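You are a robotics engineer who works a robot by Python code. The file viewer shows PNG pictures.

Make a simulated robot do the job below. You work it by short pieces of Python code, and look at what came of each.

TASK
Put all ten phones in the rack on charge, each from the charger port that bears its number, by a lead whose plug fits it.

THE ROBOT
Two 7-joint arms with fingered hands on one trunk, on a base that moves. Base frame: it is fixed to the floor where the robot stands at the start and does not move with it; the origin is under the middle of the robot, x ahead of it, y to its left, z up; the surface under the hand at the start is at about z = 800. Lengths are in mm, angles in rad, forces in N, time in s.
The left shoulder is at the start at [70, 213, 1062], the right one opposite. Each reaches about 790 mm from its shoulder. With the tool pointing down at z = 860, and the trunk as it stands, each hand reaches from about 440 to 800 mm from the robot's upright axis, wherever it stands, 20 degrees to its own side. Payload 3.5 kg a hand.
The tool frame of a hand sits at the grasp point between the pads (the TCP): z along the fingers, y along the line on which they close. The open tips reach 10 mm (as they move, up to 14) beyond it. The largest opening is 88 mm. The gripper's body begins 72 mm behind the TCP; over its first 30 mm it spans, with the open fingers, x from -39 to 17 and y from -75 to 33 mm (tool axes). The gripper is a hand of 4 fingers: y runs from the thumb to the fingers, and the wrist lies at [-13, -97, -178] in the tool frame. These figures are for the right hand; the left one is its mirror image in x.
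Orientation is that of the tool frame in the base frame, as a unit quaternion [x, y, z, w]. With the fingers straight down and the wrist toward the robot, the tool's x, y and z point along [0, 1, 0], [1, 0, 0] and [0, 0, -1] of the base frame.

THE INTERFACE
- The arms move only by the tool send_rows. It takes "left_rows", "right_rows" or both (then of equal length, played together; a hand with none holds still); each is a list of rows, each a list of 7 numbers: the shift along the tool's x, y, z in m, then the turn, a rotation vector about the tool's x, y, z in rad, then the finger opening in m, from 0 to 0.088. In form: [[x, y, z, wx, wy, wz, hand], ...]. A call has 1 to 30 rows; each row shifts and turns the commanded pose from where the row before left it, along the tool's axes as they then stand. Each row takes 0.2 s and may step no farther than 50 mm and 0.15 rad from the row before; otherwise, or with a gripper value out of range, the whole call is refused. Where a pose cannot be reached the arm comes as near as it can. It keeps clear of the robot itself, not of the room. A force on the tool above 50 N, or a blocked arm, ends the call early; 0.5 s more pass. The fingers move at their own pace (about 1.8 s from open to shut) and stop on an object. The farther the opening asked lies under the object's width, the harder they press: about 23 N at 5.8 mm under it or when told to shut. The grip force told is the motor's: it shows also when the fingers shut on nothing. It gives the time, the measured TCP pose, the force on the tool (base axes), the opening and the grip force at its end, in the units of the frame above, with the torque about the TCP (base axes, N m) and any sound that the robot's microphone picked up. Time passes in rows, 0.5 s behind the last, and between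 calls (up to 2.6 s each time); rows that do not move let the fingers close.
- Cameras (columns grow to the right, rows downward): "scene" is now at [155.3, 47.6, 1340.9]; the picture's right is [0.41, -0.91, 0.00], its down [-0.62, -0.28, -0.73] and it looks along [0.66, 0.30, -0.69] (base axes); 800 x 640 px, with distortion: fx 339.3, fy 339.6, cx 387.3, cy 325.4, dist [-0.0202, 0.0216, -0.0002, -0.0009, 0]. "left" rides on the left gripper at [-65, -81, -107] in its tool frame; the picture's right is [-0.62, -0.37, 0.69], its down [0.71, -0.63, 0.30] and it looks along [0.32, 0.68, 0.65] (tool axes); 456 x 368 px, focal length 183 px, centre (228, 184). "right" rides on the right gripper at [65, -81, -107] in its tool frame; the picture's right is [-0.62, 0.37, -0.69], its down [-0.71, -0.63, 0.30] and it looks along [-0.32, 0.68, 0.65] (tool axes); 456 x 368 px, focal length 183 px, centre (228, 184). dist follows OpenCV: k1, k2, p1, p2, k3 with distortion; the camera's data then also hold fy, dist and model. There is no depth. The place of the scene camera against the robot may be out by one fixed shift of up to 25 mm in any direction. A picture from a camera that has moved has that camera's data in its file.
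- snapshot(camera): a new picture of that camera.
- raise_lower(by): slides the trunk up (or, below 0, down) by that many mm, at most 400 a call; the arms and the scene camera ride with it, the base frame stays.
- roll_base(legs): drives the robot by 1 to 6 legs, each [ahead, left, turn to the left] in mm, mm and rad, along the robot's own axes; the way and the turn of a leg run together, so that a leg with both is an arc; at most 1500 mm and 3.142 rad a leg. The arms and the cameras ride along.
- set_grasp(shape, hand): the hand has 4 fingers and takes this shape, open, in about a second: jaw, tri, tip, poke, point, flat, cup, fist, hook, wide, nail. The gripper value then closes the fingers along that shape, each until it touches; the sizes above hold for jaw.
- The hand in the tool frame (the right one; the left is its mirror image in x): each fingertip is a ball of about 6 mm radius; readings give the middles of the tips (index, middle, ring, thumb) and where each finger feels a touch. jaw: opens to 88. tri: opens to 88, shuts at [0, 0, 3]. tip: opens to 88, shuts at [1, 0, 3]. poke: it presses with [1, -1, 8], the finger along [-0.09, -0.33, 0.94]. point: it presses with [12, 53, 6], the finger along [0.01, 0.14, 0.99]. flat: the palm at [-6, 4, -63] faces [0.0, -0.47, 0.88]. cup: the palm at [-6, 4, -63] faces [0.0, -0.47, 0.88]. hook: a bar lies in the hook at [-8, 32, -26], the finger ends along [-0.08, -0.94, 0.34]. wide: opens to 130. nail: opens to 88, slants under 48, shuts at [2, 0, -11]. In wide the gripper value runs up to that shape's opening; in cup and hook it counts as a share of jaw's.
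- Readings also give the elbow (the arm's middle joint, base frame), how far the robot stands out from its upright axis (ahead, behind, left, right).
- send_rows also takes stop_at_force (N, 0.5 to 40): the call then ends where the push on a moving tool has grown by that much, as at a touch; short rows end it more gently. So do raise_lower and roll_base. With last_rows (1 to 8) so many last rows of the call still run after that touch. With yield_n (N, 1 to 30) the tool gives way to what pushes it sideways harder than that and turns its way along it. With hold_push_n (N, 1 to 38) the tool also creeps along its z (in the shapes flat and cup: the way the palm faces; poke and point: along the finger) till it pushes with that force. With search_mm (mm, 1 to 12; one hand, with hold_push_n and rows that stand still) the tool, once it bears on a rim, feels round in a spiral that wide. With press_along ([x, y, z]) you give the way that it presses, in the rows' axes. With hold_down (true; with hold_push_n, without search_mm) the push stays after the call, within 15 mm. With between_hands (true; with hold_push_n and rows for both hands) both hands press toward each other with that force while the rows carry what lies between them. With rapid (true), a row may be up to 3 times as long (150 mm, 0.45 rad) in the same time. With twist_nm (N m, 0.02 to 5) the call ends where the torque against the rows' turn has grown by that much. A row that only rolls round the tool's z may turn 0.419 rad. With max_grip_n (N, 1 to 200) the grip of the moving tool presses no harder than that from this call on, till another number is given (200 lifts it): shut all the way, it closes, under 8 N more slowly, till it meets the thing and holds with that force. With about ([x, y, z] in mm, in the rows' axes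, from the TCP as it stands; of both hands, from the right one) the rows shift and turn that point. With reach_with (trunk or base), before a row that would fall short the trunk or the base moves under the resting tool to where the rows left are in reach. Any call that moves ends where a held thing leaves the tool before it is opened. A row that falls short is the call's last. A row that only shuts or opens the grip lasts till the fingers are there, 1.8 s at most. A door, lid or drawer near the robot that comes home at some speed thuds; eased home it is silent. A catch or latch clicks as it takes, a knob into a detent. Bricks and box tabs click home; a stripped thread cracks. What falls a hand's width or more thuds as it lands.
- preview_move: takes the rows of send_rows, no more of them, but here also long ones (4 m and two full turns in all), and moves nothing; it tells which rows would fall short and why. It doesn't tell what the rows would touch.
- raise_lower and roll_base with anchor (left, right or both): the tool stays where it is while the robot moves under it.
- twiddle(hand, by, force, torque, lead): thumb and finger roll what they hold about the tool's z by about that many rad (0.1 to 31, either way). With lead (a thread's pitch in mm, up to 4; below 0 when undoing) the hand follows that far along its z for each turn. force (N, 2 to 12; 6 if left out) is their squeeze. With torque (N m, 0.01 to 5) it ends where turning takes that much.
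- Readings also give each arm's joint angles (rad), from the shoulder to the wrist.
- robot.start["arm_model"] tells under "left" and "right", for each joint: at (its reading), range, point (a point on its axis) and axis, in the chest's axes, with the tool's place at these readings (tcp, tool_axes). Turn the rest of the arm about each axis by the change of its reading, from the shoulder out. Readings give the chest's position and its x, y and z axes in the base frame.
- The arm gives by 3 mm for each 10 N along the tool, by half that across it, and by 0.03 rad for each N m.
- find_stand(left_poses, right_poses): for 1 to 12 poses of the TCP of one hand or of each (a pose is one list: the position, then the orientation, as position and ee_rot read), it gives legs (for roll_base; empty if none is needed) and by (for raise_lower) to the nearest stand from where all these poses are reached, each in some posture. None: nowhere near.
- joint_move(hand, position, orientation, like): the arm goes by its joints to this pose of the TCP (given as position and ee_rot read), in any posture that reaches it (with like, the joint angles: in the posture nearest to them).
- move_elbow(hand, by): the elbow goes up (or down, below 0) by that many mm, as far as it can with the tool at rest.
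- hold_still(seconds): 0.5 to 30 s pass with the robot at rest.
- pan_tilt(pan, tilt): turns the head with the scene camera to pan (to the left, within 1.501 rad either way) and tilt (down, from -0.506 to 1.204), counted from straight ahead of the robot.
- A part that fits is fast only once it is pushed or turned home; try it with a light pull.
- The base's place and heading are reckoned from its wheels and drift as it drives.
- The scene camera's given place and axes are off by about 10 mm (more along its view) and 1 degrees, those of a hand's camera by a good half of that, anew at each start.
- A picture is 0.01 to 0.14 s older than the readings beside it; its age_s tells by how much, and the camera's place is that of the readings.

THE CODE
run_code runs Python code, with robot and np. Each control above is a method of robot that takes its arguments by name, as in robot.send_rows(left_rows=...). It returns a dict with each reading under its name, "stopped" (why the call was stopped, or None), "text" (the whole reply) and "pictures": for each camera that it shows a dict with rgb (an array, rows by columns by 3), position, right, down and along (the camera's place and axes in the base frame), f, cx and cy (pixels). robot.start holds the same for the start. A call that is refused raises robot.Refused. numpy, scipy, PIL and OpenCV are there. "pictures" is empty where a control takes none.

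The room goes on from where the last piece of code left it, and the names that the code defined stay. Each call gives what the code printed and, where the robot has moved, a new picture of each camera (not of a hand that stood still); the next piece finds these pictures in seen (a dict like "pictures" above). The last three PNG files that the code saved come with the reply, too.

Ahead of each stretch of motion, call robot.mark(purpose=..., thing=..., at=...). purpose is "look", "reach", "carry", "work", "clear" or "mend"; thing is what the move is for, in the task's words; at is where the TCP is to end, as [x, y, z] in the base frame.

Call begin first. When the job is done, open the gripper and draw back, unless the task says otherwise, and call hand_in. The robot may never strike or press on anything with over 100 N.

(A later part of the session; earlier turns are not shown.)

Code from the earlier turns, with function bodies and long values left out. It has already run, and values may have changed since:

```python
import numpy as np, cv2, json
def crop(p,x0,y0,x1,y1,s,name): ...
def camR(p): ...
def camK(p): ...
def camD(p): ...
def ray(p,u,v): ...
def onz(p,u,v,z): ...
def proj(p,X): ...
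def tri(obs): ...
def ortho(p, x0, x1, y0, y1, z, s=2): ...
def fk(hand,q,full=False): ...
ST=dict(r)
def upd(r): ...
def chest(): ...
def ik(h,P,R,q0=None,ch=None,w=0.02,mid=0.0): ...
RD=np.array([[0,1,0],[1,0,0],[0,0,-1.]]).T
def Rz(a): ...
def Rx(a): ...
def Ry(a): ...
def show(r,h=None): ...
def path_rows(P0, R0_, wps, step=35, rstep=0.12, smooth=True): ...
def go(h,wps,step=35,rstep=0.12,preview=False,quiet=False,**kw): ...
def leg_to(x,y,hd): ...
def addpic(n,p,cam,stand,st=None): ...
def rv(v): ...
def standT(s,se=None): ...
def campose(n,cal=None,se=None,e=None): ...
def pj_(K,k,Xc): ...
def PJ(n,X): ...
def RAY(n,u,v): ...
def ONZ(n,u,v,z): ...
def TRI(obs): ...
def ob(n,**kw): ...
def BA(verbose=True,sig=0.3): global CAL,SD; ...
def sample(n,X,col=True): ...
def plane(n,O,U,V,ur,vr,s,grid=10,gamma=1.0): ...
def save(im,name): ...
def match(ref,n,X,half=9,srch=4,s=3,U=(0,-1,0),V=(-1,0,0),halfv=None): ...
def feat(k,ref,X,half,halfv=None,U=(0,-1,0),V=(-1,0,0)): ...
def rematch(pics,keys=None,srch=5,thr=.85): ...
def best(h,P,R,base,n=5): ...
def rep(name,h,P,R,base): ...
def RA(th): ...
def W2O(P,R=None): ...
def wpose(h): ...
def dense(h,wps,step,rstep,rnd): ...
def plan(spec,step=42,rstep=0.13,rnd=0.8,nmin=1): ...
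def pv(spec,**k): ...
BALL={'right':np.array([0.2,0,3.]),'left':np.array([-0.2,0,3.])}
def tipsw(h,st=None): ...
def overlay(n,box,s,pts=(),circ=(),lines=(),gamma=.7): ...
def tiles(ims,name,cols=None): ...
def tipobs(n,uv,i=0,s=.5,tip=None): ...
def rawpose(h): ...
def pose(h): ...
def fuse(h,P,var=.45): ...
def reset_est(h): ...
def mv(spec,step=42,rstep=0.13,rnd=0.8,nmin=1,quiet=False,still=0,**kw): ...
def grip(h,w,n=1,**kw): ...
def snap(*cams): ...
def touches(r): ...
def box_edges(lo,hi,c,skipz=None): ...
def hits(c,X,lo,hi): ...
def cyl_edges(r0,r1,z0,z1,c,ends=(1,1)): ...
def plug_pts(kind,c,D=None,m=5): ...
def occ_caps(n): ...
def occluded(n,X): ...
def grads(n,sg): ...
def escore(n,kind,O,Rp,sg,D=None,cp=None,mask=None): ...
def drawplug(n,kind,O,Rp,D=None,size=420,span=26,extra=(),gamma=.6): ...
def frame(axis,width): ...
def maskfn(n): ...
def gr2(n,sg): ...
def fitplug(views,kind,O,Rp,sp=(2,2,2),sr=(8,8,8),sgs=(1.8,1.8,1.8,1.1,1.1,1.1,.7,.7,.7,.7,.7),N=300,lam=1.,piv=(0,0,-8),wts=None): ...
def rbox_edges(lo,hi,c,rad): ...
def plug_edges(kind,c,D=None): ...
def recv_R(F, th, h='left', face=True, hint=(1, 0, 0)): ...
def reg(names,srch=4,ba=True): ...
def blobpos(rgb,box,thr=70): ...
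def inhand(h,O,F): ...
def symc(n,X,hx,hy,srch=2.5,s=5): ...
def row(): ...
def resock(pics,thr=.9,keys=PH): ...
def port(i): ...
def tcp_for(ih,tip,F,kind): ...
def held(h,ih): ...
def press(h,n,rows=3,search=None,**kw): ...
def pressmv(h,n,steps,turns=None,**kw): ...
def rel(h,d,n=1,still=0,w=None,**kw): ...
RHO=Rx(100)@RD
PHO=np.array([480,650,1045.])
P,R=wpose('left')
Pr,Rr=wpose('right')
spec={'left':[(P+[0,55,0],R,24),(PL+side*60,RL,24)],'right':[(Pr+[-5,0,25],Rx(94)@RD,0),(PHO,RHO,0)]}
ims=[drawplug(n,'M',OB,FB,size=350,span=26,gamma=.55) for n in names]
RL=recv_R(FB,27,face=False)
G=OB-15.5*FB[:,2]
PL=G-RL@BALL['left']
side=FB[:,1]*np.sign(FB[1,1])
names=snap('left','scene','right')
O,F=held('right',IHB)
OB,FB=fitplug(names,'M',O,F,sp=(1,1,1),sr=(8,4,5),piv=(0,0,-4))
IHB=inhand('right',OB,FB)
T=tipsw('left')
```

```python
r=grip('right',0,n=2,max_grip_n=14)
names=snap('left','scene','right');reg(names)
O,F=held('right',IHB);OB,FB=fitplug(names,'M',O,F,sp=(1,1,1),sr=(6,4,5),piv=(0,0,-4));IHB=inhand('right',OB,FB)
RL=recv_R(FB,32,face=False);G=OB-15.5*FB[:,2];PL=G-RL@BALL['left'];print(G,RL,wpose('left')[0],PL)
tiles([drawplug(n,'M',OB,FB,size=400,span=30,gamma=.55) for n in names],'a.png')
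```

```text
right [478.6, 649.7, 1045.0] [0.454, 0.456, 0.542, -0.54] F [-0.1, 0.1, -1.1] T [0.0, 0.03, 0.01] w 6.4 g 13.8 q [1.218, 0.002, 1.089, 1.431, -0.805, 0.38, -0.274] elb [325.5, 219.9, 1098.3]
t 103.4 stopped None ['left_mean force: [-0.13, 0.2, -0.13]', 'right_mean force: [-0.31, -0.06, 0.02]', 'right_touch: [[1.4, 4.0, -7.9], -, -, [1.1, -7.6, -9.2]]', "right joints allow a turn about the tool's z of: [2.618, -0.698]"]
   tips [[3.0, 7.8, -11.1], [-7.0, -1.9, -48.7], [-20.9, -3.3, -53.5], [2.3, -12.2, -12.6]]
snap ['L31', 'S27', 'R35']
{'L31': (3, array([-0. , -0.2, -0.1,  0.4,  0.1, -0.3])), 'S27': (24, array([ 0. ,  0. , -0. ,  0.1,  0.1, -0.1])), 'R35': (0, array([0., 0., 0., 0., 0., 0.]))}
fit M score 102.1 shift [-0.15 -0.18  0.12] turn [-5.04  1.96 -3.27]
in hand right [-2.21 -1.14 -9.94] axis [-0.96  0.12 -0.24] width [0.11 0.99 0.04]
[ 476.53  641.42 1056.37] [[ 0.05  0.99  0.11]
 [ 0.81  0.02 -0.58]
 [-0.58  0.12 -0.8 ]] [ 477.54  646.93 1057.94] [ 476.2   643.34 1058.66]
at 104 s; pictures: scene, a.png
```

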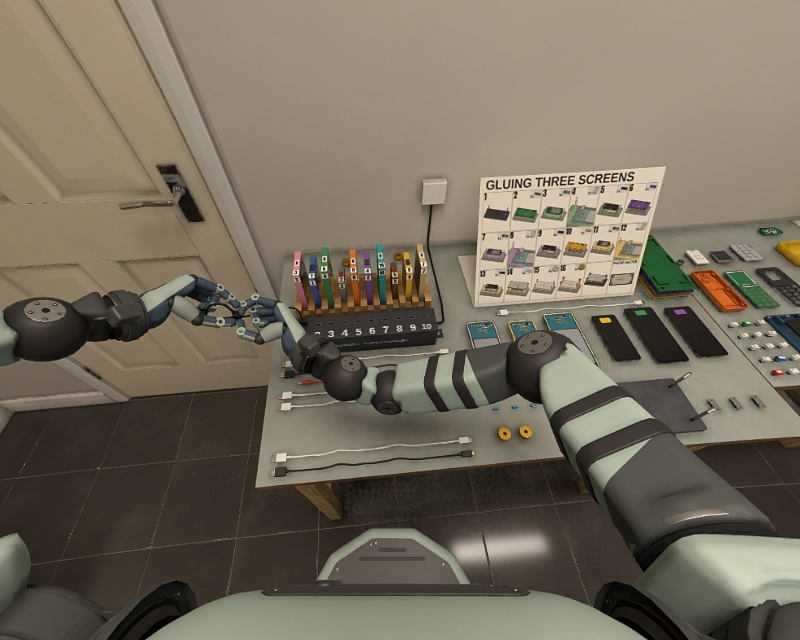

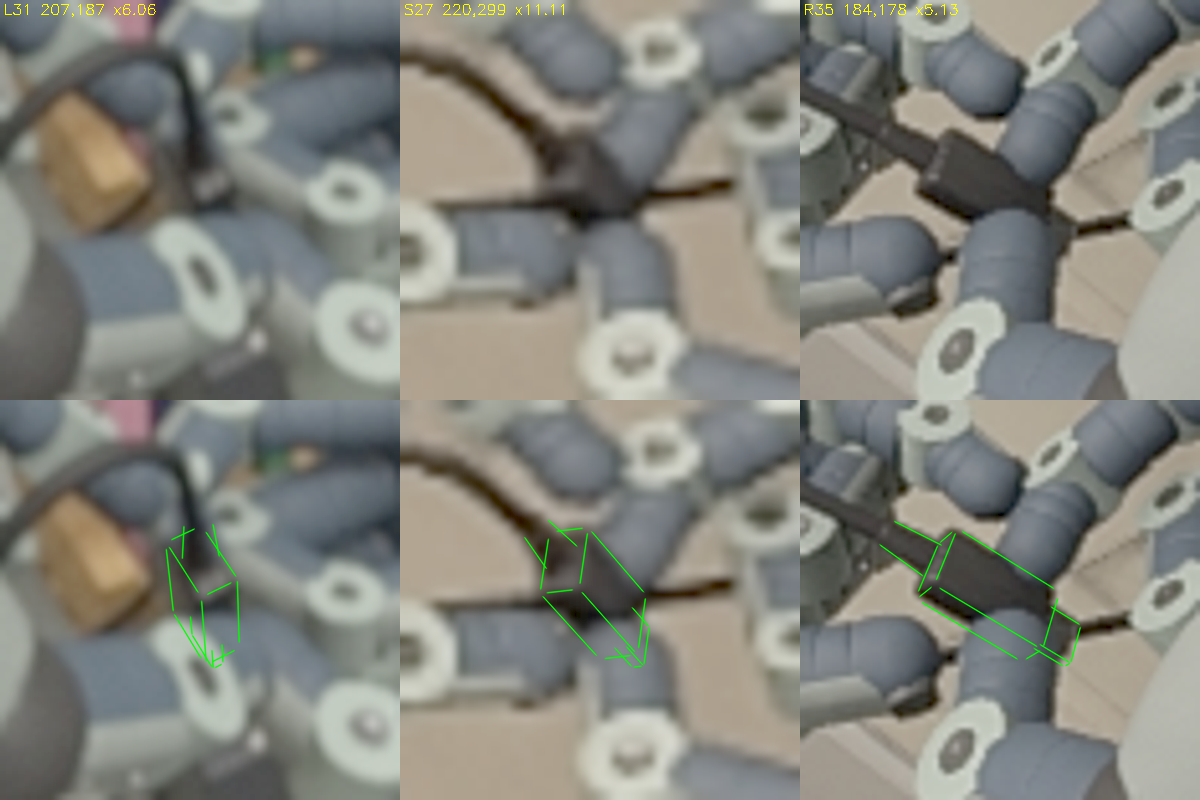

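```python
FBn=frame(FB[:,2],FB[:,0]*[1,0,1]);RL=recv_R(FBn,32,face=False);side=FB[:,1]*np.sign(FB[1,1]);G=OB-16.2*FB[:,2]+side*.3;PL=G-RL@BALL['left']
r=mv({'left':[(PL,RL,16)]},step=3,rstep=.08)
names=snap('left','scene','right');reg(names)
O,F=held('right',IHB);OB,FB=fitplug(names,'M',O,F,sp=(1,1,1),sr=(6,4,5),piv=(0,0,-4));IHB=inhand('right',OB,FB);inhand('left',OB,FB)
T=tipsw('left');print((T[[0,3]]-OB)@FB)
tiles([drawplug(n,'M',OB,FB,size=400,span=30,gamma=.55,extra=[(T[0],5.5),(T[3],6)]) for n in names],'a.png')
```

```text
left [476.2, 643.5, 1059.8] [0.686, 0.657, -0.177, 0.258] F [-1.6, 1.4, 1.3] T [0.02, -0.01, 0.01] w 15.6 g 0.1 q [2.512, 0.225, -0.672, 2.224, -1.098, 0.173, -0.305] elb [271.9, 708.6, 1428.5]
t 104.7 stopped None ['left_touch: [[1.4, 13.2, 9.0], -, -, -]', 'right_touch: [[5.1, 5.6, -7.8], -, -, [2.6, -6.6, -9.2]]', "left joints allow a turn about the tool's z of: [2.967, -4.189]"]
   err [ 0.04 -0.19  0.46] [-0.07  0.04 -0.23] est [ 476.17  643.65 1059.44]
snap ['L32', 'S28', 'R36']
{'L32': (5, array([ 0. , -0. , -0.5,  0.2,  0.8, -0.1])), 'S28': (22, array([ 0. , -0. ,  0.1, -0.1,  0.2, -0.1])), 'R36': (0, array([0., 0., 0., 0., 0., 0.]))}
fit M score 82.0 shift [ 0.27 -0.36  0.01] turn [-1.53 -2.69  2.06]
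in hand right [-2.27 -1.07 -9.68] axis [-0.96  0.07 -0.26] width [ 0.07  1.   -0.  ]
in hand left [ 8.57  0.09 16.85] axis [ 0.51 -0.05  0.86] width [0.01 1.   0.05]
[[ 11.05   0.34 -16.34]
 [-15.6    0.09 -16.84]]
at 105 s; pictures: scene, left, a.png
```

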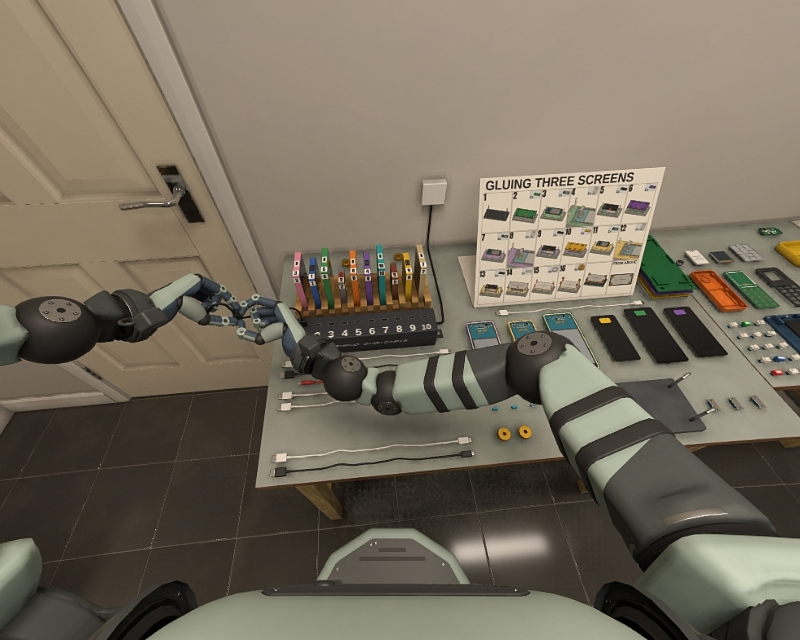

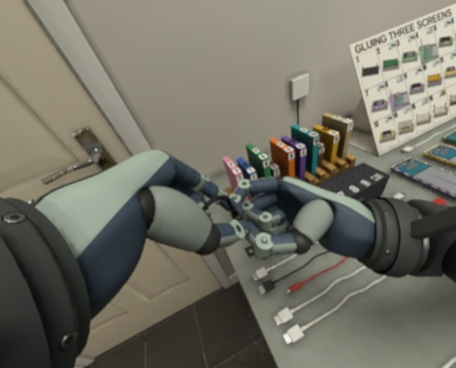

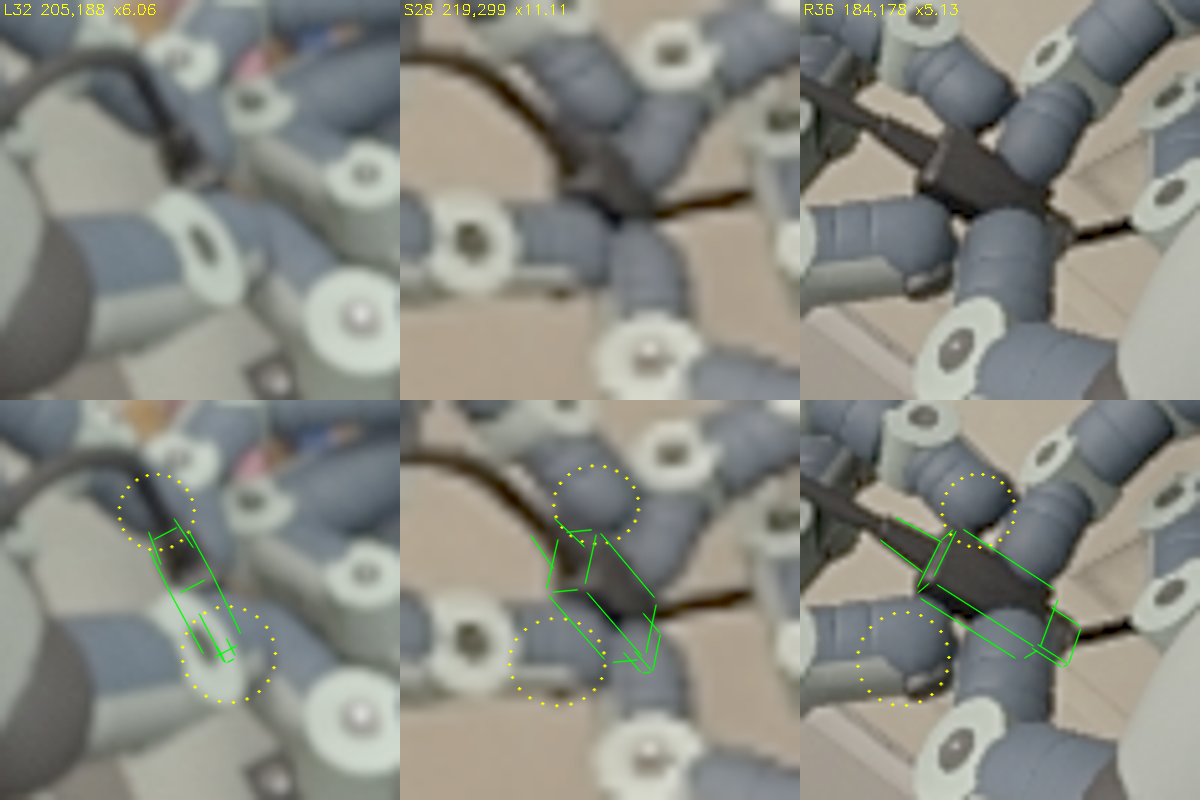

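```python
r=rel('left',FB[:,0]*np.sign(FB[0,0])*1.0,n=2,w=11)
r=grip('left',0,n=1,max_grip_n=200)
names=snap('left','scene','right');reg(names)
O,F=held('right',IHB);OB,FB=fitplug(names,'M',O,F,sp=(1,1,1),sr=(6,4,5),piv=(0,0,-4));IHB=inhand('right',OB,FB);IH=inhand('left',OB,FB)
T=tipsw('left');print((T[[0,3]]-OB)@FB)
tiles([drawplug(n,'M',OB,FB,size=400,span=30,gamma=.55,extra=[(T[0],5.5),(T[3],6)]) for n in names],'a.png')
```

```text
left [477.5, 643.9, 1060.5] [0.686, 0.657, -0.177, 0.258] F [-2.7, 2.2, 2.8] T [0.01, 0.05, -0.02] w 11.9 g 6.6 q [2.512, 0.225, -0.67, 2.22, -1.098, 0.171, -0.302] elb [271.9, 708.6, 1428.5]
t 105.8 stopped None ['left_touch: [[-0.5, 6.0, 4.0], -, -, [2.9, -12.3, 6.3]]', 'right_touch: [[4.2, 4.8, -7.8], -, -, [3.9, -9.0, -7.3]]', "left joints allow a turn about the tool's z of: [2.967, -4.189]"]
   moved [1.4  0.29 0.99]
left [477.5, 643.9, 1060.4] [0.685, 0.658, -0.178, 0.258] F [-1.3, 2.3, 3.0] T [0.01, 0.11, 0.0] w 8.0 g 22.8 q [2.512, 0.223, -0.67, 2.218, -1.096, 0.169, -0.298] elb [271.9, 708.6, 1428.5]
t 106.5 stopped None ['left_mean force: [-1.63, 2.12, 2.65]', 'left_touch: [[-0.5, 3.7, 2.3], -, -, [2.4, -10.0, 5.1]]', 'right_mean force: [1.35, -1.85, -2.86]', 'right_touch: [[3.0, 3.8, -6.8], -, -, [5.2, -8.9, -7.4]]', "left joints allow a turn about the tool's z of: [2.967, -4.189]"]
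   tips [[-1.1, 6.1, 1.3], [7.5, -2.7, -47.3], [20.8, -4.8, -53.2], [0.1, -10.9, 1.7]]
snap ['L33', 'S29', 'R37']
{'L33': (5, array([-0. ,  0. , -0.1,  0. ,  0.2,  0.1])), 'S29': (22, array([ 0. , -0. ,  0. , -0.1,  0.1, -0.2])), 'R37': (0, array([0., 0., 0., 0., 0., 0.]))}
fit M score 49.1 shift [0.41 0.02 0.48] turn [-2.58  3.22 -1.35]
in hand right [ -2.62  -0.41 -10.  ] axis [-0.94  0.13 -0.31] width [0.12 0.99 0.04]
in hand left [ 8.88  0.05 18.4 ] axis [0.47 0.02 0.88] width [ 0.    1.   -0.02]
[[  6.36   0.82 -19.68]
 [-10.64  -0.27 -19.04]]
at 106 s; pictures: scene, left, a.png
```

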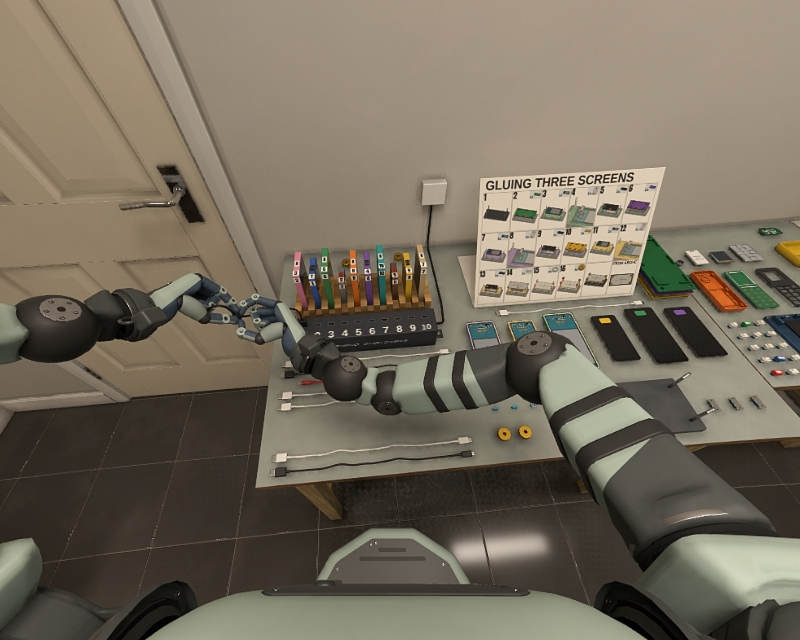

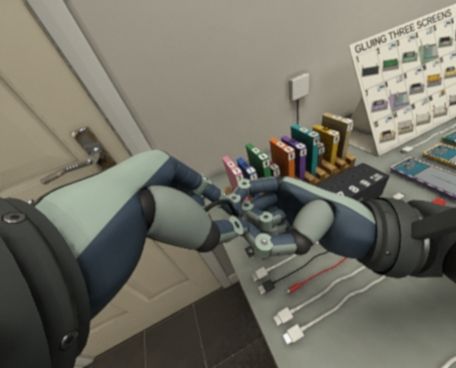

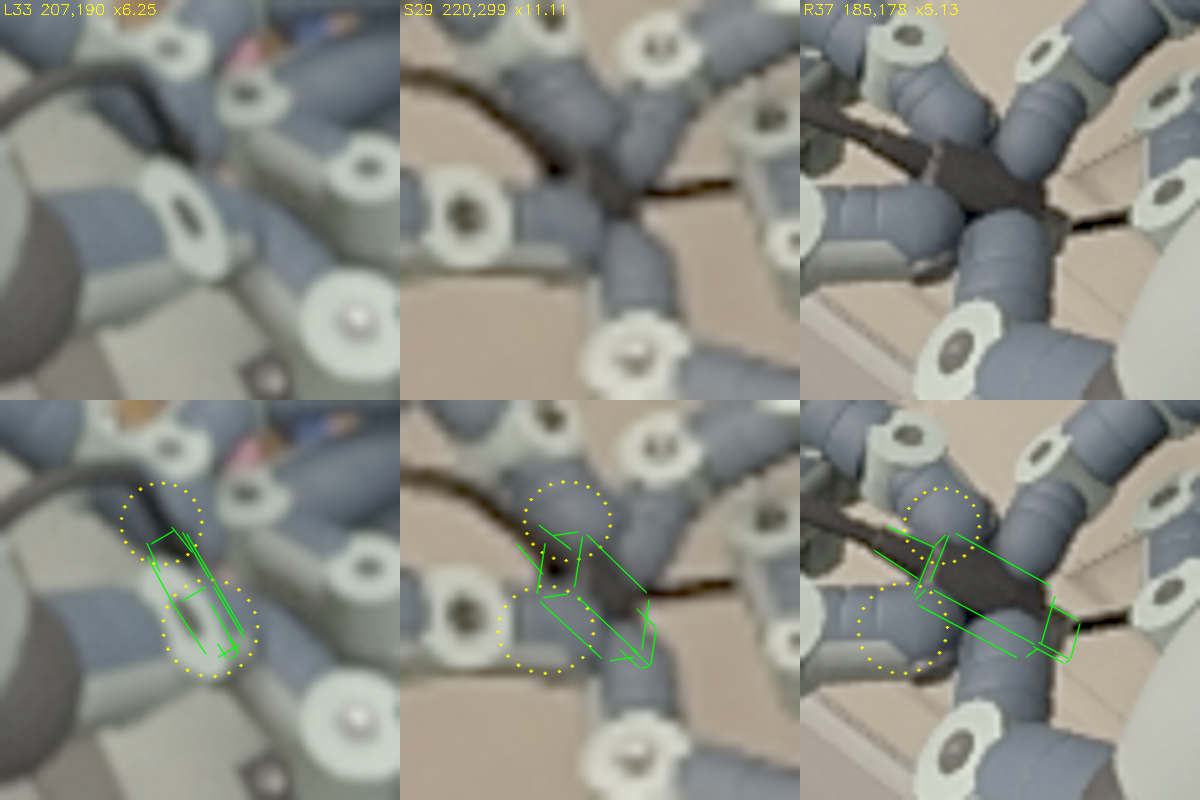

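```python
r=grip('left',0,n=2,max_grip_n=13)
robot.mark(purpose="clear",thing="phone plug of the black lead",at=list(wpose('right')[0]+[0,-25,0]))
r=grip('right',24);show(r,'left');print(ST['left_fingertips'])
P,R=wpose('right');r=mv({'right':[(P+[0,-25,-8],R,24)]},step=15)
reset_est('left');names=snap('left','scene','right');reg(names)
O,F=held('left',IH);OB,FB=fitplug(names,'M',O,F,sp=(1.2,1.2,1.5),sr=(8,5,5),piv=(0,0,-17));IH=inhand('left',OB,FB)
T=tipsw('left');print((T[[0,3]]-OB)@FB)
tiles([drawplug(n,'M',OB,FB,size=440,span=30,gamma=.55,extra=[(T[0],5.5),(T[3],6)]) for n in names],'a.png')
```

```text
left [477.6, 643.7, 1060.9] [0.686, 0.657, -0.179, 0.257] F [-3.1, 1.3, 4.7] T [0.02, 0.03, 0.0] w 5.8 g 13.8 q [2.513, 0.223, -0.67, 2.218, -1.096, 0.168, -0.297] elb [270.2, 704.4, 1430.4]
t 107.4 stopped None ['left_mean force: [-1.54, 1.94, 3.23]', 'left_touch: [[-1.2, 4.5, 4.6], -, -, [2.1, -8.0, 5.2]]', 'right_mean force: [1.24, -1.89, -3.39]', 'right_touch: [[5.8, 4.6, -7.9], -, -, [6.2, -9.0, -7.2]]', "left joints allow a turn about the tool's z of: [2.967, -4.189]"]
   tips [[-2.1, 6.0, 3.1], [7.0, -1.3, -49.0], [21.0, -3.8, -54.2], [0.0, -11.1, 2.7]]
right [480.6, 647.4, 1043.9] [0.455, 0.456, 0.543, -0.539] F [8.5, -1.0, -7.5] T [0.1, -0.12, 0.13] w 32.9 g 0.0 q [1.213, 0.002, 1.087, 1.415, -0.806, 0.375, -0.272] elb [323.9, 220.9, 1097.9]
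t 112.8 stopped None ['left_mean force: [-7.19, 1.18, 5.23]', 'left_touch: [[-1.9, 1.3, 2.7], -, -, [0.6, -14.1, 7.2]]', 'right_mean force: [7.29, -1.25, -5.41]', 'right_touch: [-, -, -, [5.9, -22.3, -7.6]]', "right joints allow a turn about the tool's z of: [2.618, -0.698]"]
   tips [[1.8, 17.2, -9.9], [-6.8, -3.1, -39.8], [-21.0, -6.2, -46.8], [3.4, -20.6, -13.0]]
left [475.4, 641.8, 1059.3] [0.684, 0.659, -0.181, 0.255] F [-8.9, 0.9, 6.5] T [-0.04, 0.25, -0.06] w 2.7 g 13.1 q [2.517, 0.216, -0.674, 2.227, -1.094, 0.166, -0.293] elb [269.8, 701.8, 1431.9]
t 112.8 stopped None ['left_mean force: [-7.19, 1.18, 5.23]', 'left_touch: [[-1.9, 1.3, 2.7], -, -, [0.6, -14.1, 7.2]]', 'right_mean force: [7.29, -1.25, -5.41]', 'right_touch: [-, -, -, [5.9, -22.3, -7.6]]', "right joints allow a turn about the tool's z of: [2.618, -0.698]"]
[[-2.2, 4.0, 2.4], [7.0, -1.3, -49.0], [21.0, -3.8, -54.2], [-1.7, -14.0, 3.9]]
right [477.7, 625.9, 1035.6] [0.453, 0.456, 0.542, -0.541] F [-0.3, -0.2, -0.3] T [-0.02, -0.01, 0.06] w 27.4 g 0.0 q [1.213, 0.063, 1.056, 1.477, -0.848, 0.358, -0.29] elb [322.1, 200.8, 1097.1]
t 113.8 stopped None ['left_touch: [[0.2, 3.8, 3.1], -, -, [5.2, -6.3, 2.1]]', "right joints allow a turn about the tool's z of: [2.793, -0.873]"]
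   err [-1.97  1.29 -1.46] [-0.07  0.12  0.21] est [ 479.19  624.92 1036.7 ]
snap ['L34', 'S30', 'R38']
{'L34': (3, array([ 0.2,  0. , -0.3, -0.2,  0.5, -0.5])), 'S30': (23, array([ 0. , -0. ,  0.1,  0. ,  0.2, -0.3])), 'R38': (0, array([0., 0., 0., 0., 0., 0.]))}
fit M score 73.3 shift [ 0.16 -2.46  0.17] turn [-1.12 13.85  3.98]
in hand left [10.49  4.23 17.09] axis [0.43 0.25 0.86] width [-0.17  0.97 -0.2 ]
[[  6.47   4.32 -17.  ]
 [ -9.45  -2.6  -17.91]]
at 114 s; pictures: scene, right, left, a.png
```

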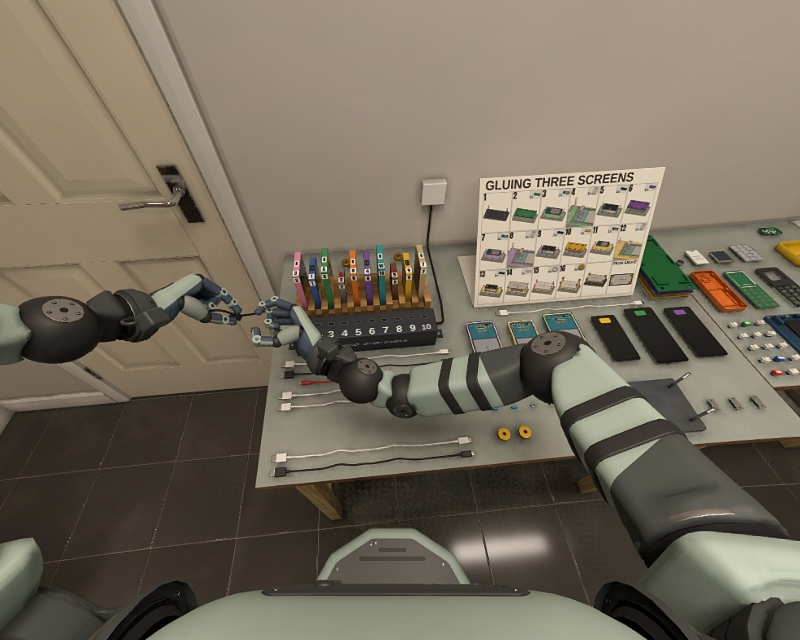

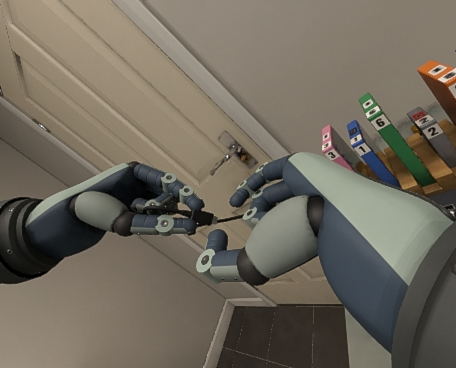

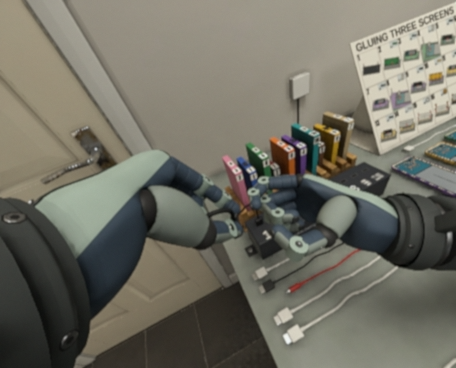

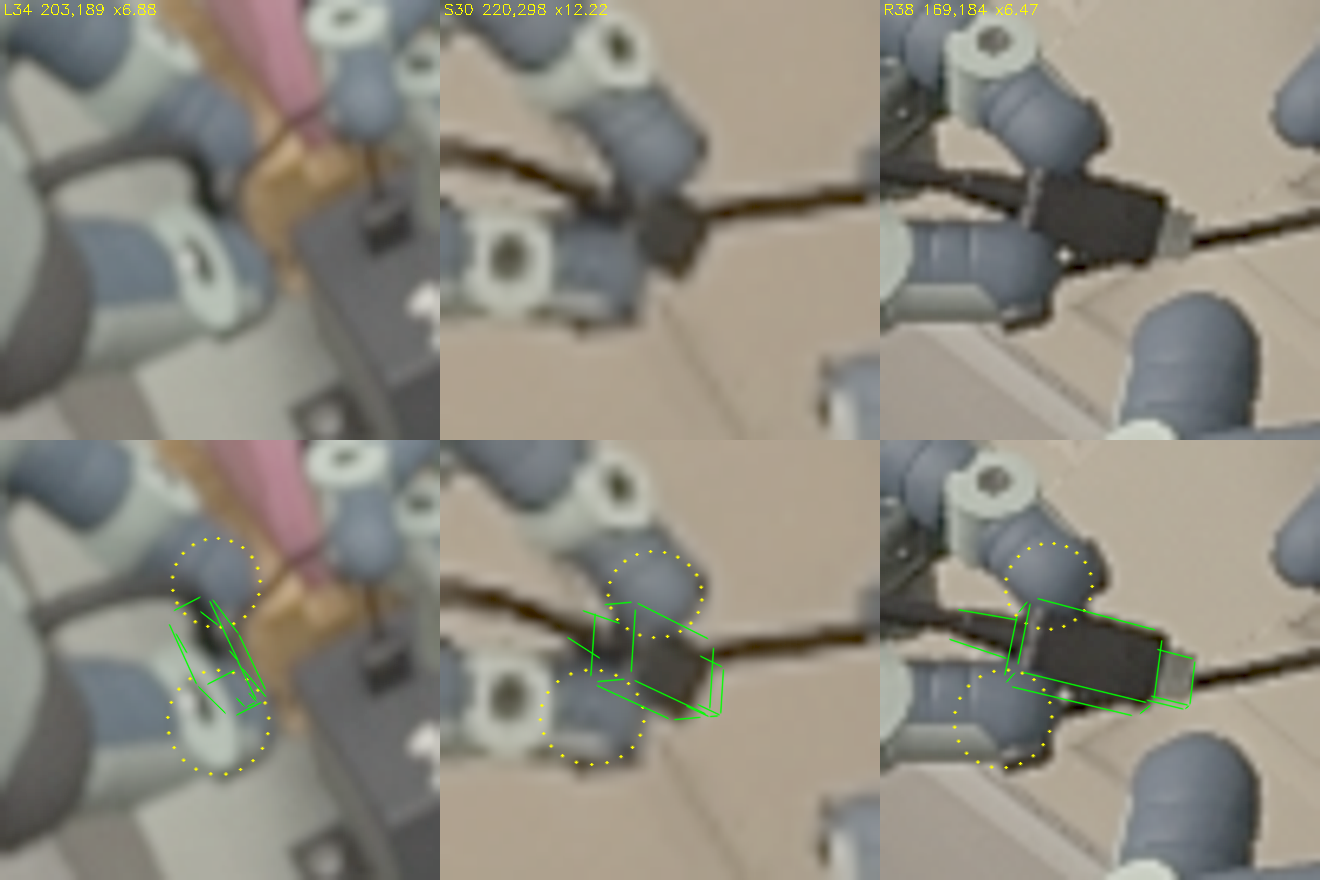

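```python
names=snap('left','scene','right');reg(names);print(ST['left_fingertips'],ST['right_fingertips'])
res=[]
for k in range(3):
    o,f=fitplug(names[1:],'M',OB,FB,sp=(1.5,2,1.5),sr=(10,6,12),piv=(0,0,-10),N=400);inhand('left',o,f);res.append((o,f))
OB,FB=res[0]
tiles([drawplug(n,'M',OB,FB,size=460,span=20,gamma=.55) for n in names],'a.png')
```

```text
snap ['L35', 'S31', 'R39']
{'L35': (3, array([ 0.2,  0. , -0.2, -0.2,  0.5, -0.4])), 'S31': (23, array([ 0. , -0. ,  0.1,  0. ,  0.2, -0.3])), 'R39': (0, array([0., 0., 0., 0., 0., 0.]))}
[[-1.8, 5.9, 3.1], [7.0, -1.3, -49.0], [21.0, -3.8, -54.2], [6.6, -9.3, 2.3]] [[1.8, 17.2, -9.9], [-6.8, -3.1, -39.8], [-21.0, -6.2, -46.8], [3.5, -19.7, -11.0]]
fit M score 83.0 shift [-0.09  0.31  1.05] turn [ 9.75  3.47 10.71]
in hand left [11.93  5.18 17.11] axis [0.56 0.33 0.76] width [-0.35  0.92 -0.15]
fit M score 83.0 shift [-0.1   0.35  1.04] turn [ 9.81  3.51 10.74]
in hand left [11.9   5.17 17.12] axis [0.56 0.33 0.76] width [-0.35  0.92 -0.15]
fit M score 83.0 shift [-0.08  0.31  1.06] turn [ 9.8   3.48 10.85]
in hand left [11.94  5.19 17.11] axis [0.56 0.33 0.76] width [-0.35  0.92 -0.15]
at 114 s; pictures: a.png
```

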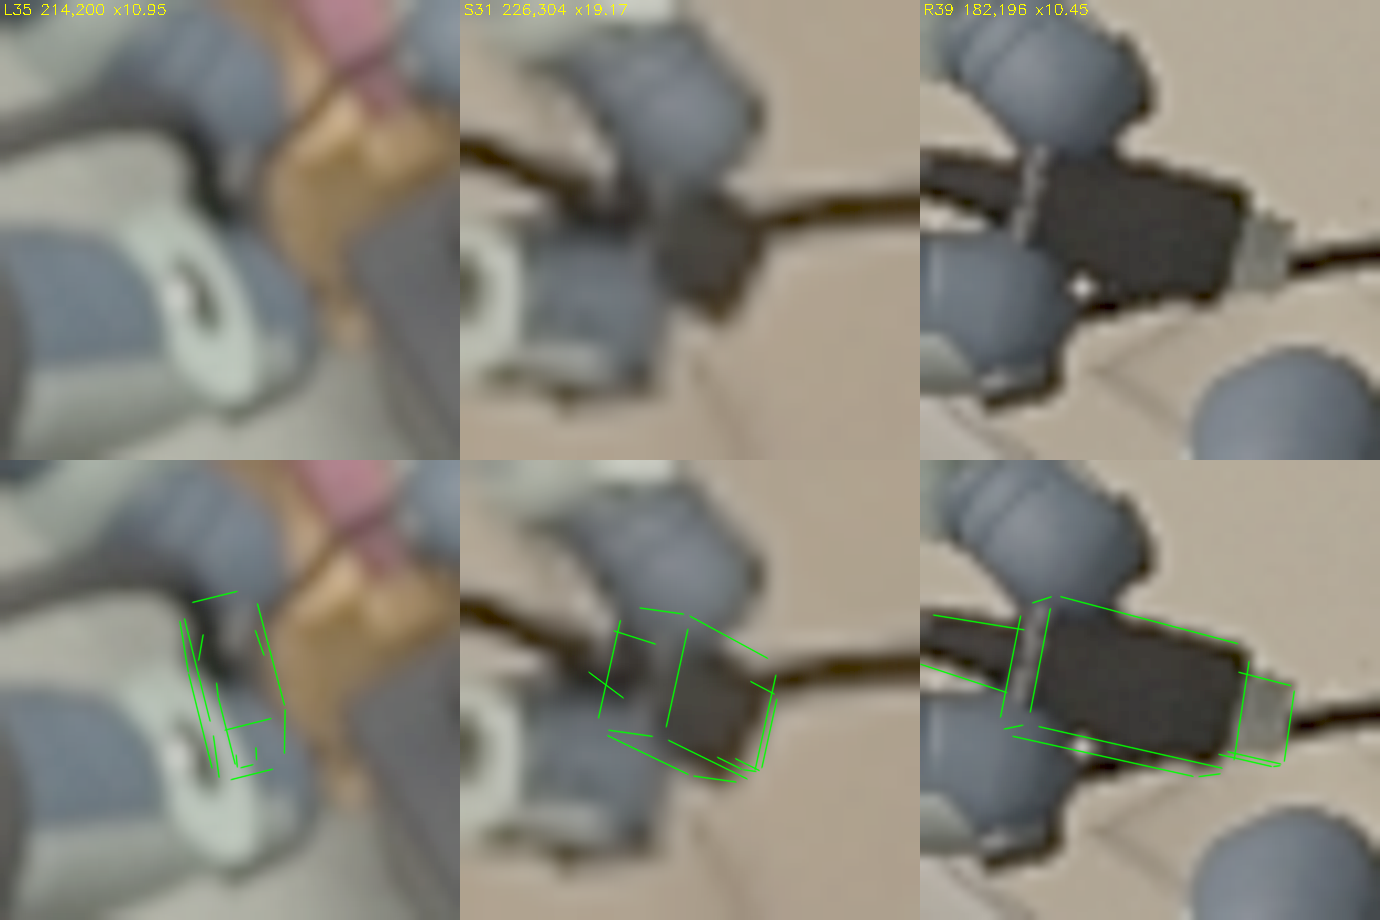

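```python
def pick_pose(O,F,front=1.5,tilt=20,h='right'):
    sx=1 if h=='right' else -1
    f=frame([-sx*np.cos(np.radians(tilt)),0,-np.sin(np.radians(tilt))],[0,1,0]);o=np.array([2.4*sx,0,-10.5])+front*f[:,2]
    Fs=F*np.array([1,1,1]) if F[0,0]>0 else F*np.array([-1,-1,1]);R=Fs@f.T;return O-R@o,R,(o,f)
PR,RR,IHB=pick_pose(OB,FB,1.5,15);print(PR,RR,wpose('right'))
spec={'right':[(PR-RR[:,2]*14+FB[:,2]*3,RR,22),(PR,RR,19,5)]};pv(spec)
robot.mark(purpose="mend",thing="phone plug of the black lead",at=list(PR))
r=mv(spec,step=12,rstep=.1,rnd=.3)
names=snap('left','scene','right');reg(names)
OB,FB=fitplug(names[1:],'M',OB,FB,sp=(1,1,1),sr=(4,4,4),piv=(0,0,-10));inhand('right',OB,FB)
T=tipsw('right');print((T[[0,3]]-OB)@FB)
tiles([drawplug(n,'M',OB,FB,size=440,span=30,gamma=.55,extra=[(T[0],5.5),(T[3],6)]) for n in names],'a.png')
```

```text
[ 486.24  652.6  1041.55] [[-0.47  0.88  0.05]
 [-0.26 -0.2   0.94]
 [ 0.84  0.43  0.33]] (array([ 478.97,  624.89, 1036.78]), array([[-0.  ,  1.  ,  0.  ],
       [-0.17, -0.  ,  0.98],
       [ 0.98,  0.  ,  0.17]]))
8 rows: ['every row is in reach']
right [485.8, 651.6, 1040.9] [0.318, 0.484, 0.707, -0.405] F [0.8, 1.0, 0.8] T [0.03, 0.0, 0.03] w 18.8 g 0.1 q [0.901, -0.295, 1.056, 0.705, -1.241, 0.049, -0.454] elb [264.3, 309.1, 1030.6]
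t 116.2 stopped None ['left_touch: [[0.2, 3.6, 2.5], -, -, [4.6, -5.1, 2.1]]', "right joints allow a turn about the tool's z of: [3.142, 0.0]"]
   err [-0.44 -1.   -0.65] [ 0.17  0.29 -0.12] est [ 486.14  652.35 1041.39]
snap ['L36', 'S32', 'R40']
{'L36': (8, array([-0.2, -0. , -0.2,  0.1,  0. , -0.5])), 'S32': (21, array([ 0. , -0. ,  0. , -0. ,  0.1, -0. ])), 'R40': (0, array([0., 0., 0., 0., 0., 0.]))}
fit M score 63.4 shift [-0.4  -0.58  0.08] turn [-0.85  0.44  1.41]
in hand right [ 0.97 -0.27 -9.97] axis [-0.96  0.01 -0.28] width [ 0.02  1.   -0.02]
[[ 16.9    0.18  -1.64]
 [-16.37   2.66  -0.41]]
at 116 s; pictures: scene, right, a.png
```

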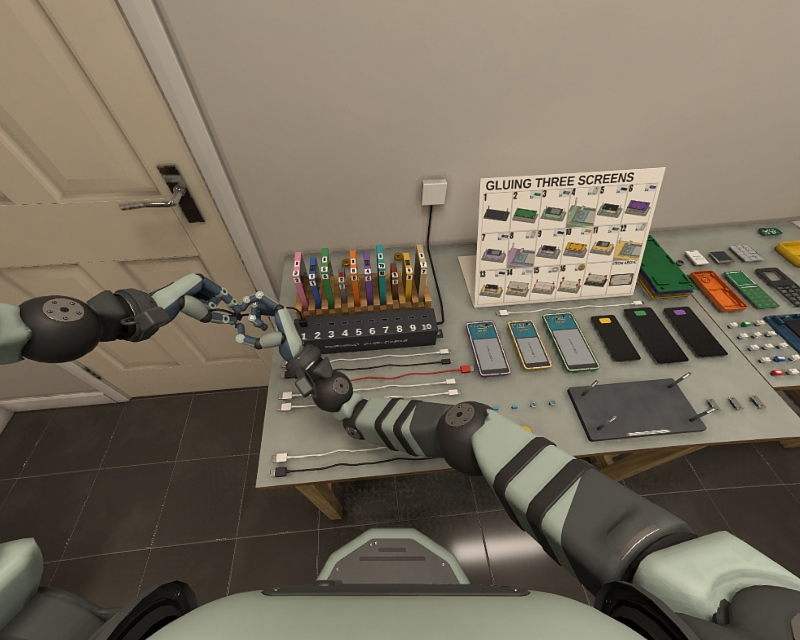

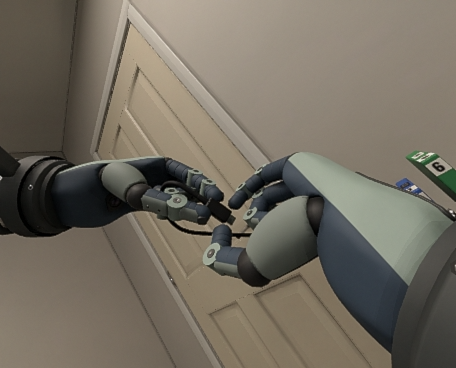

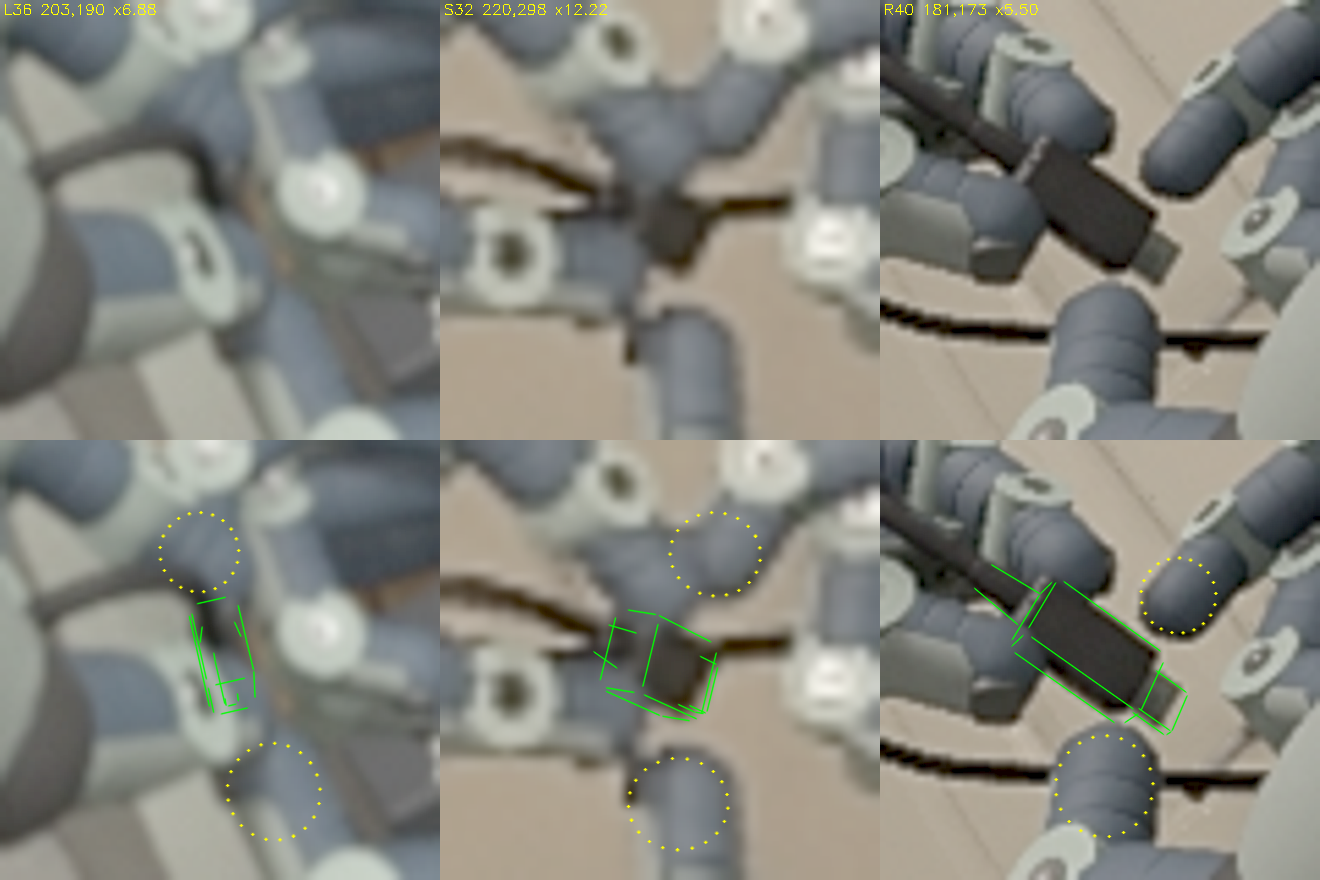

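```python
r=rel('right',-FB[:,2]*1.0-FB[:,1]*.5,n=1,w=15)
r=grip('right',0,n=1,max_grip_n=9)
n0=snap('right')
r=grip('left',20);show(r,'right')
reset_est('left');names=snap('left','scene','right');reg(names)
OB,FB=fitplug(names,'M',OB,FB,sp=(1.5,1.5,1),sr=(10,6,6),piv=(0,0,-2));IHB=inhand('right',OB,FB)
T=tipsw('right');print((T[[0,3]]-OB)@FB)
tiles([drawplug(n,'M',OB,FB,size=350,span=30,gamma=.55,extra=[(T[0],5.5),(T[3],6)]) for n in n0+names],'a.png')
```

```text
right [486.3, 652.2, 1040.2] [0.318, 0.484, 0.707, -0.405] F [0.8, 1.0, 0.6] T [-0.04, -0.03, -0.04] w 17.7 g 3.1 q [0.904, -0.293, 1.054, 0.714, -1.241, 0.054, -0.457] elb [265.6, 305.8, 1031.1]
t 116.9 stopped None ['left_touch: [[-0.1, 3.8, 3.6], -, -, [5.4, -6.0, 1.6]]', "right joints allow a turn about the tool's z of: [3.142, 0.0]"]
   moved [ 0.03  0.04 -1.02]
right [486.6, 651.9, 1040.3] [0.318, 0.484, 0.707, -0.405] F [1.1, -0.6, -0.1] T [0.02, 0.01, 0.02] w 6.3 g 8.9 q [0.904, -0.293, 1.054, 0.714, -1.241, 0.054, -0.457] elb [265.6, 305.8, 1031.1]
t 118.2 stopped None ['left_mean force: [-0.78, 0.36, -0.18]', 'left_touch: [[0.3, 2.9, 3.5], -, -, [5.4, -6.0, 3.7]]', 'right_mean force: [0.57, -0.17, 0.31]', 'right_touch: [[2.2, 4.6, -10.1], -, -, [1.0, -6.9, -9.5]]', "right joints allow a turn about the tool's z of: [3.142, 0.0]"]
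   tips [[3.8, 7.6, -10.4], [-6.8, -2.3, -44.9], [-21.1, -6.0, -49.2], [1.7, -11.1, -11.9]]
snap ['R41']
left [477.8, 641.8, 1059.0] [0.684, 0.659, -0.176, 0.257] F [0.2, 0.6, 1.3] T [0.02, -0.03, 0.02] w 23.0 g 0.0 q [2.51, 0.22, -0.667, 2.222, -1.093, 0.182, -0.298] elb [272.3, 706.3, 1428.4]
t 119.5 stopped None ['left_mean force: [-0.24, 0.41, 0.18]', 'left_touch: [[1.1, 17.1, 8.4], -, -, -]', 'right_mean force: [0.35, -0.33, 0.05]', 'right_touch: [[3.5, 3.9, -7.9], -, -, [4.4, -8.1, -5.7]]', "left joints allow a turn about the tool's z of: [2.967, -4.189]"]
   tips [[0.0, 16.4, 3.4], [6.7, -2.6, -40.0], [21.6, -6.1, -48.0], [0.0, -16.9, 1.8]]
right [486.4, 652.1, 1040.1] [0.318, 0.484, 0.707, -0.405] F [0.9, -0.2, -0.2] T [0.0, -0.02, 0.0] w 4.2 g 8.9 q [0.904, -0.293, 1.054, 0.712, -1.241, 0.054, -0.457] elb [265.6, 305.8, 1031.1]
t 119.5 stopped None ['left_mean force: [-0.24, 0.41, 0.18]', 'left_touch: [[1.1, 17.1, 8.4], -, -, -]', 'right_mean force: [0.35, -0.33, 0.05]', 'right_touch: [[3.5, 3.9, -7.9], -, -, [4.4, -8.1, -5.7]]', "left joints allow a turn about the tool's z of: [2.967, -4.189]"]
snap ['L37', 'S33', 'R42']
{'L37': (9, array([-0.4,  0.2, -0.3, -0.2, -0.3, -0.4])), 'S33': (21, array([ 0. , -0. , -0. ,  0. ,  0.1,  0. ])), 'R42': (0, array([0., 0., 0., 0., 0., 0.]))}
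fit M score 64.0 shift [-1.25 -1.91  0.35] turn [3.87 1.11 2.9 ]
in hand right [ 0.65 -0.93 -7.59] axis [-0.98  0.03 -0.21] width [ 0.05  1.   -0.06]
[[ 8.13  2.43 -2.71]
 [-9.43  4.35 -1.64]]
at 119 s; pictures: scene, right, left, a.png
```

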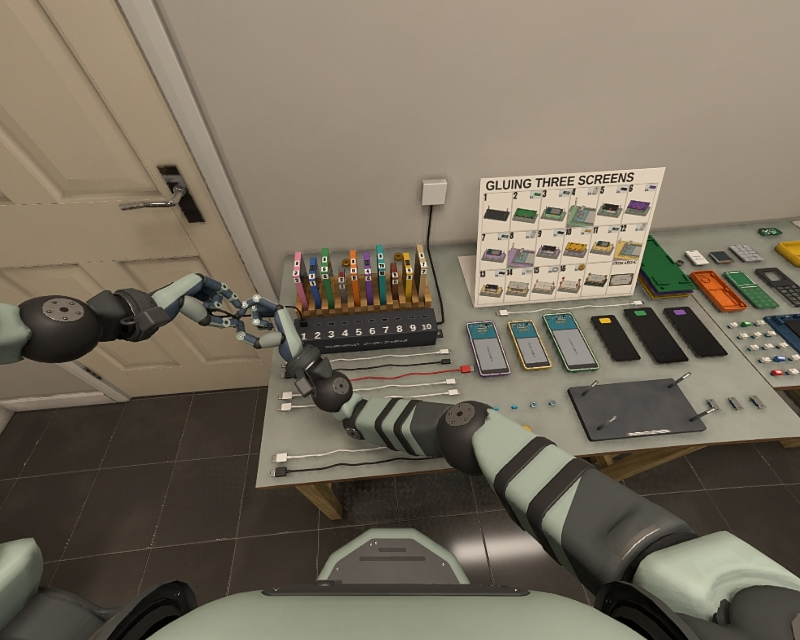

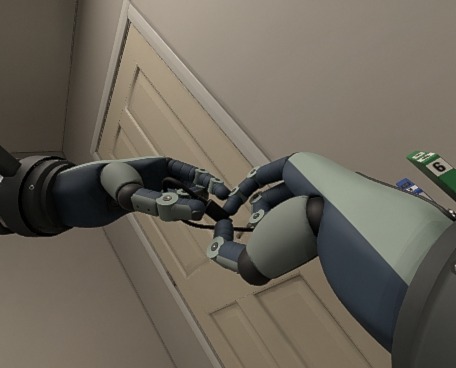

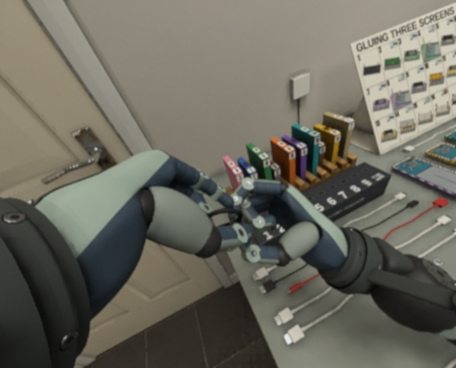

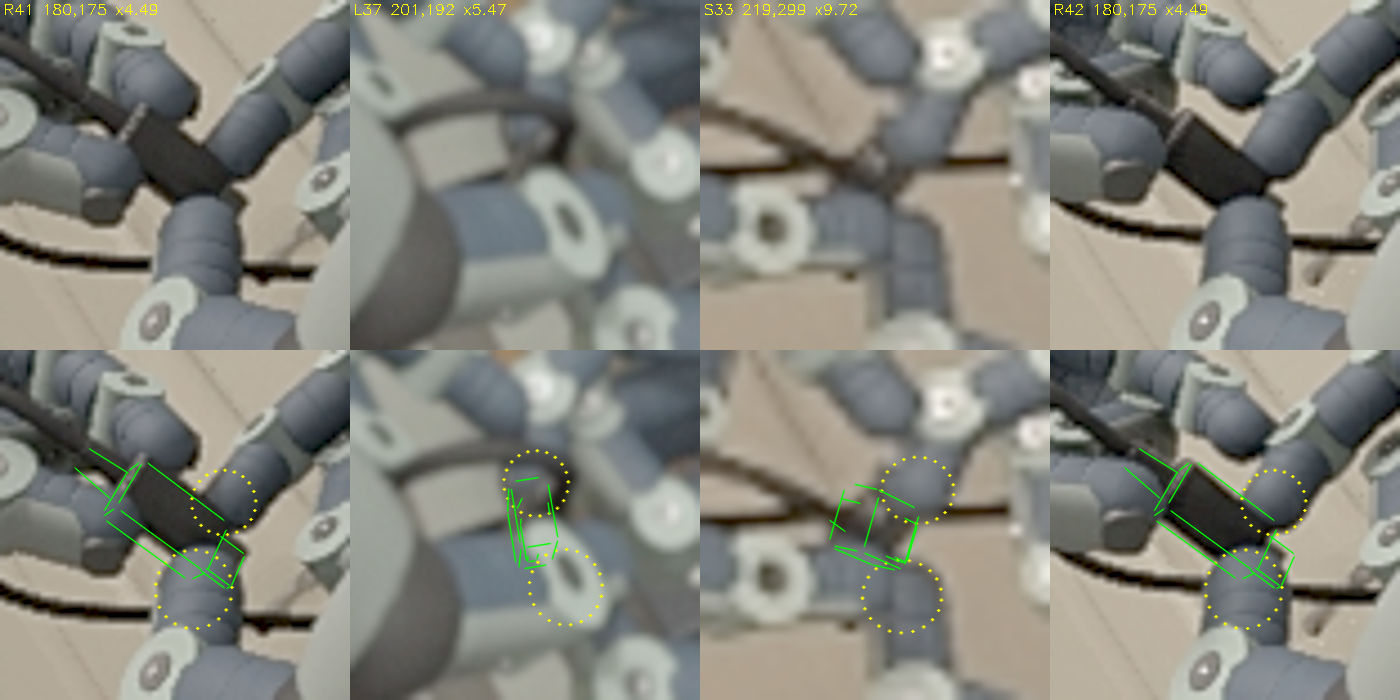

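```python
names=snap('left','scene','right');reg(names)
res=[]
for rl in(0,-25,25):
    o,f=fitplug(names[1:],'M',OB,FB@Rz(rl),sp=(1.5,1.5,1.5),sr=(10,6,14),piv=(0,0,-8),N=400);inhand('right',o,f);res.append((o,f))
tiles([drawplug(names[2],'M',o,f,size=350,span=18,gamma=.45) for o,f in res]+[drawplug(names[1],'M',*res[0],size=350,span=18,gamma=.45)],'a.png');print(ST['right_fingertips'])
```

```text
snap ['L38', 'S34', 'R43']
{'L38': (9, array([-0.4,  0.2, -0.3, -0.2, -0.3, -0.3])), 'S34': (21, array([ 0. , -0. , -0. ,  0. ,  0.1,  0. ])), 'R43': (0, array([0., 0., 0., 0., 0., 0.]))}
fit M score 60.0 shift [ 0.02 -0.54  1.16] turn [ 1.19 -0.39 19.54]
in hand right [-0.62 -0.85 -7.14] axis [-0.98  0.03 -0.19] width [ 0.11  0.92 -0.39]
fit M score 55.1 shift [ 0.41 -0.45  1.21] turn [-1.08 -1.93  6.05]
in hand right [-0.6  -0.88 -7.52] axis [-0.97  0.01 -0.24] width [-0.05  0.97  0.25]
fit M score 63.9 shift [ 0.29 -0.63  1.16] turn [0.28 0.78 7.1 ]
in hand right [-0.54 -0.22 -7.46] axis [-0.98  0.05 -0.21] width [ 0.16  0.81 -0.57]
[[4.2, 6.9, -9.9], [-6.9, -1.8, -49.1], [-21.1, -3.0, -55.2], [2.7, -10.7, -10.9]]
at 119 s; pictures: a.png
```

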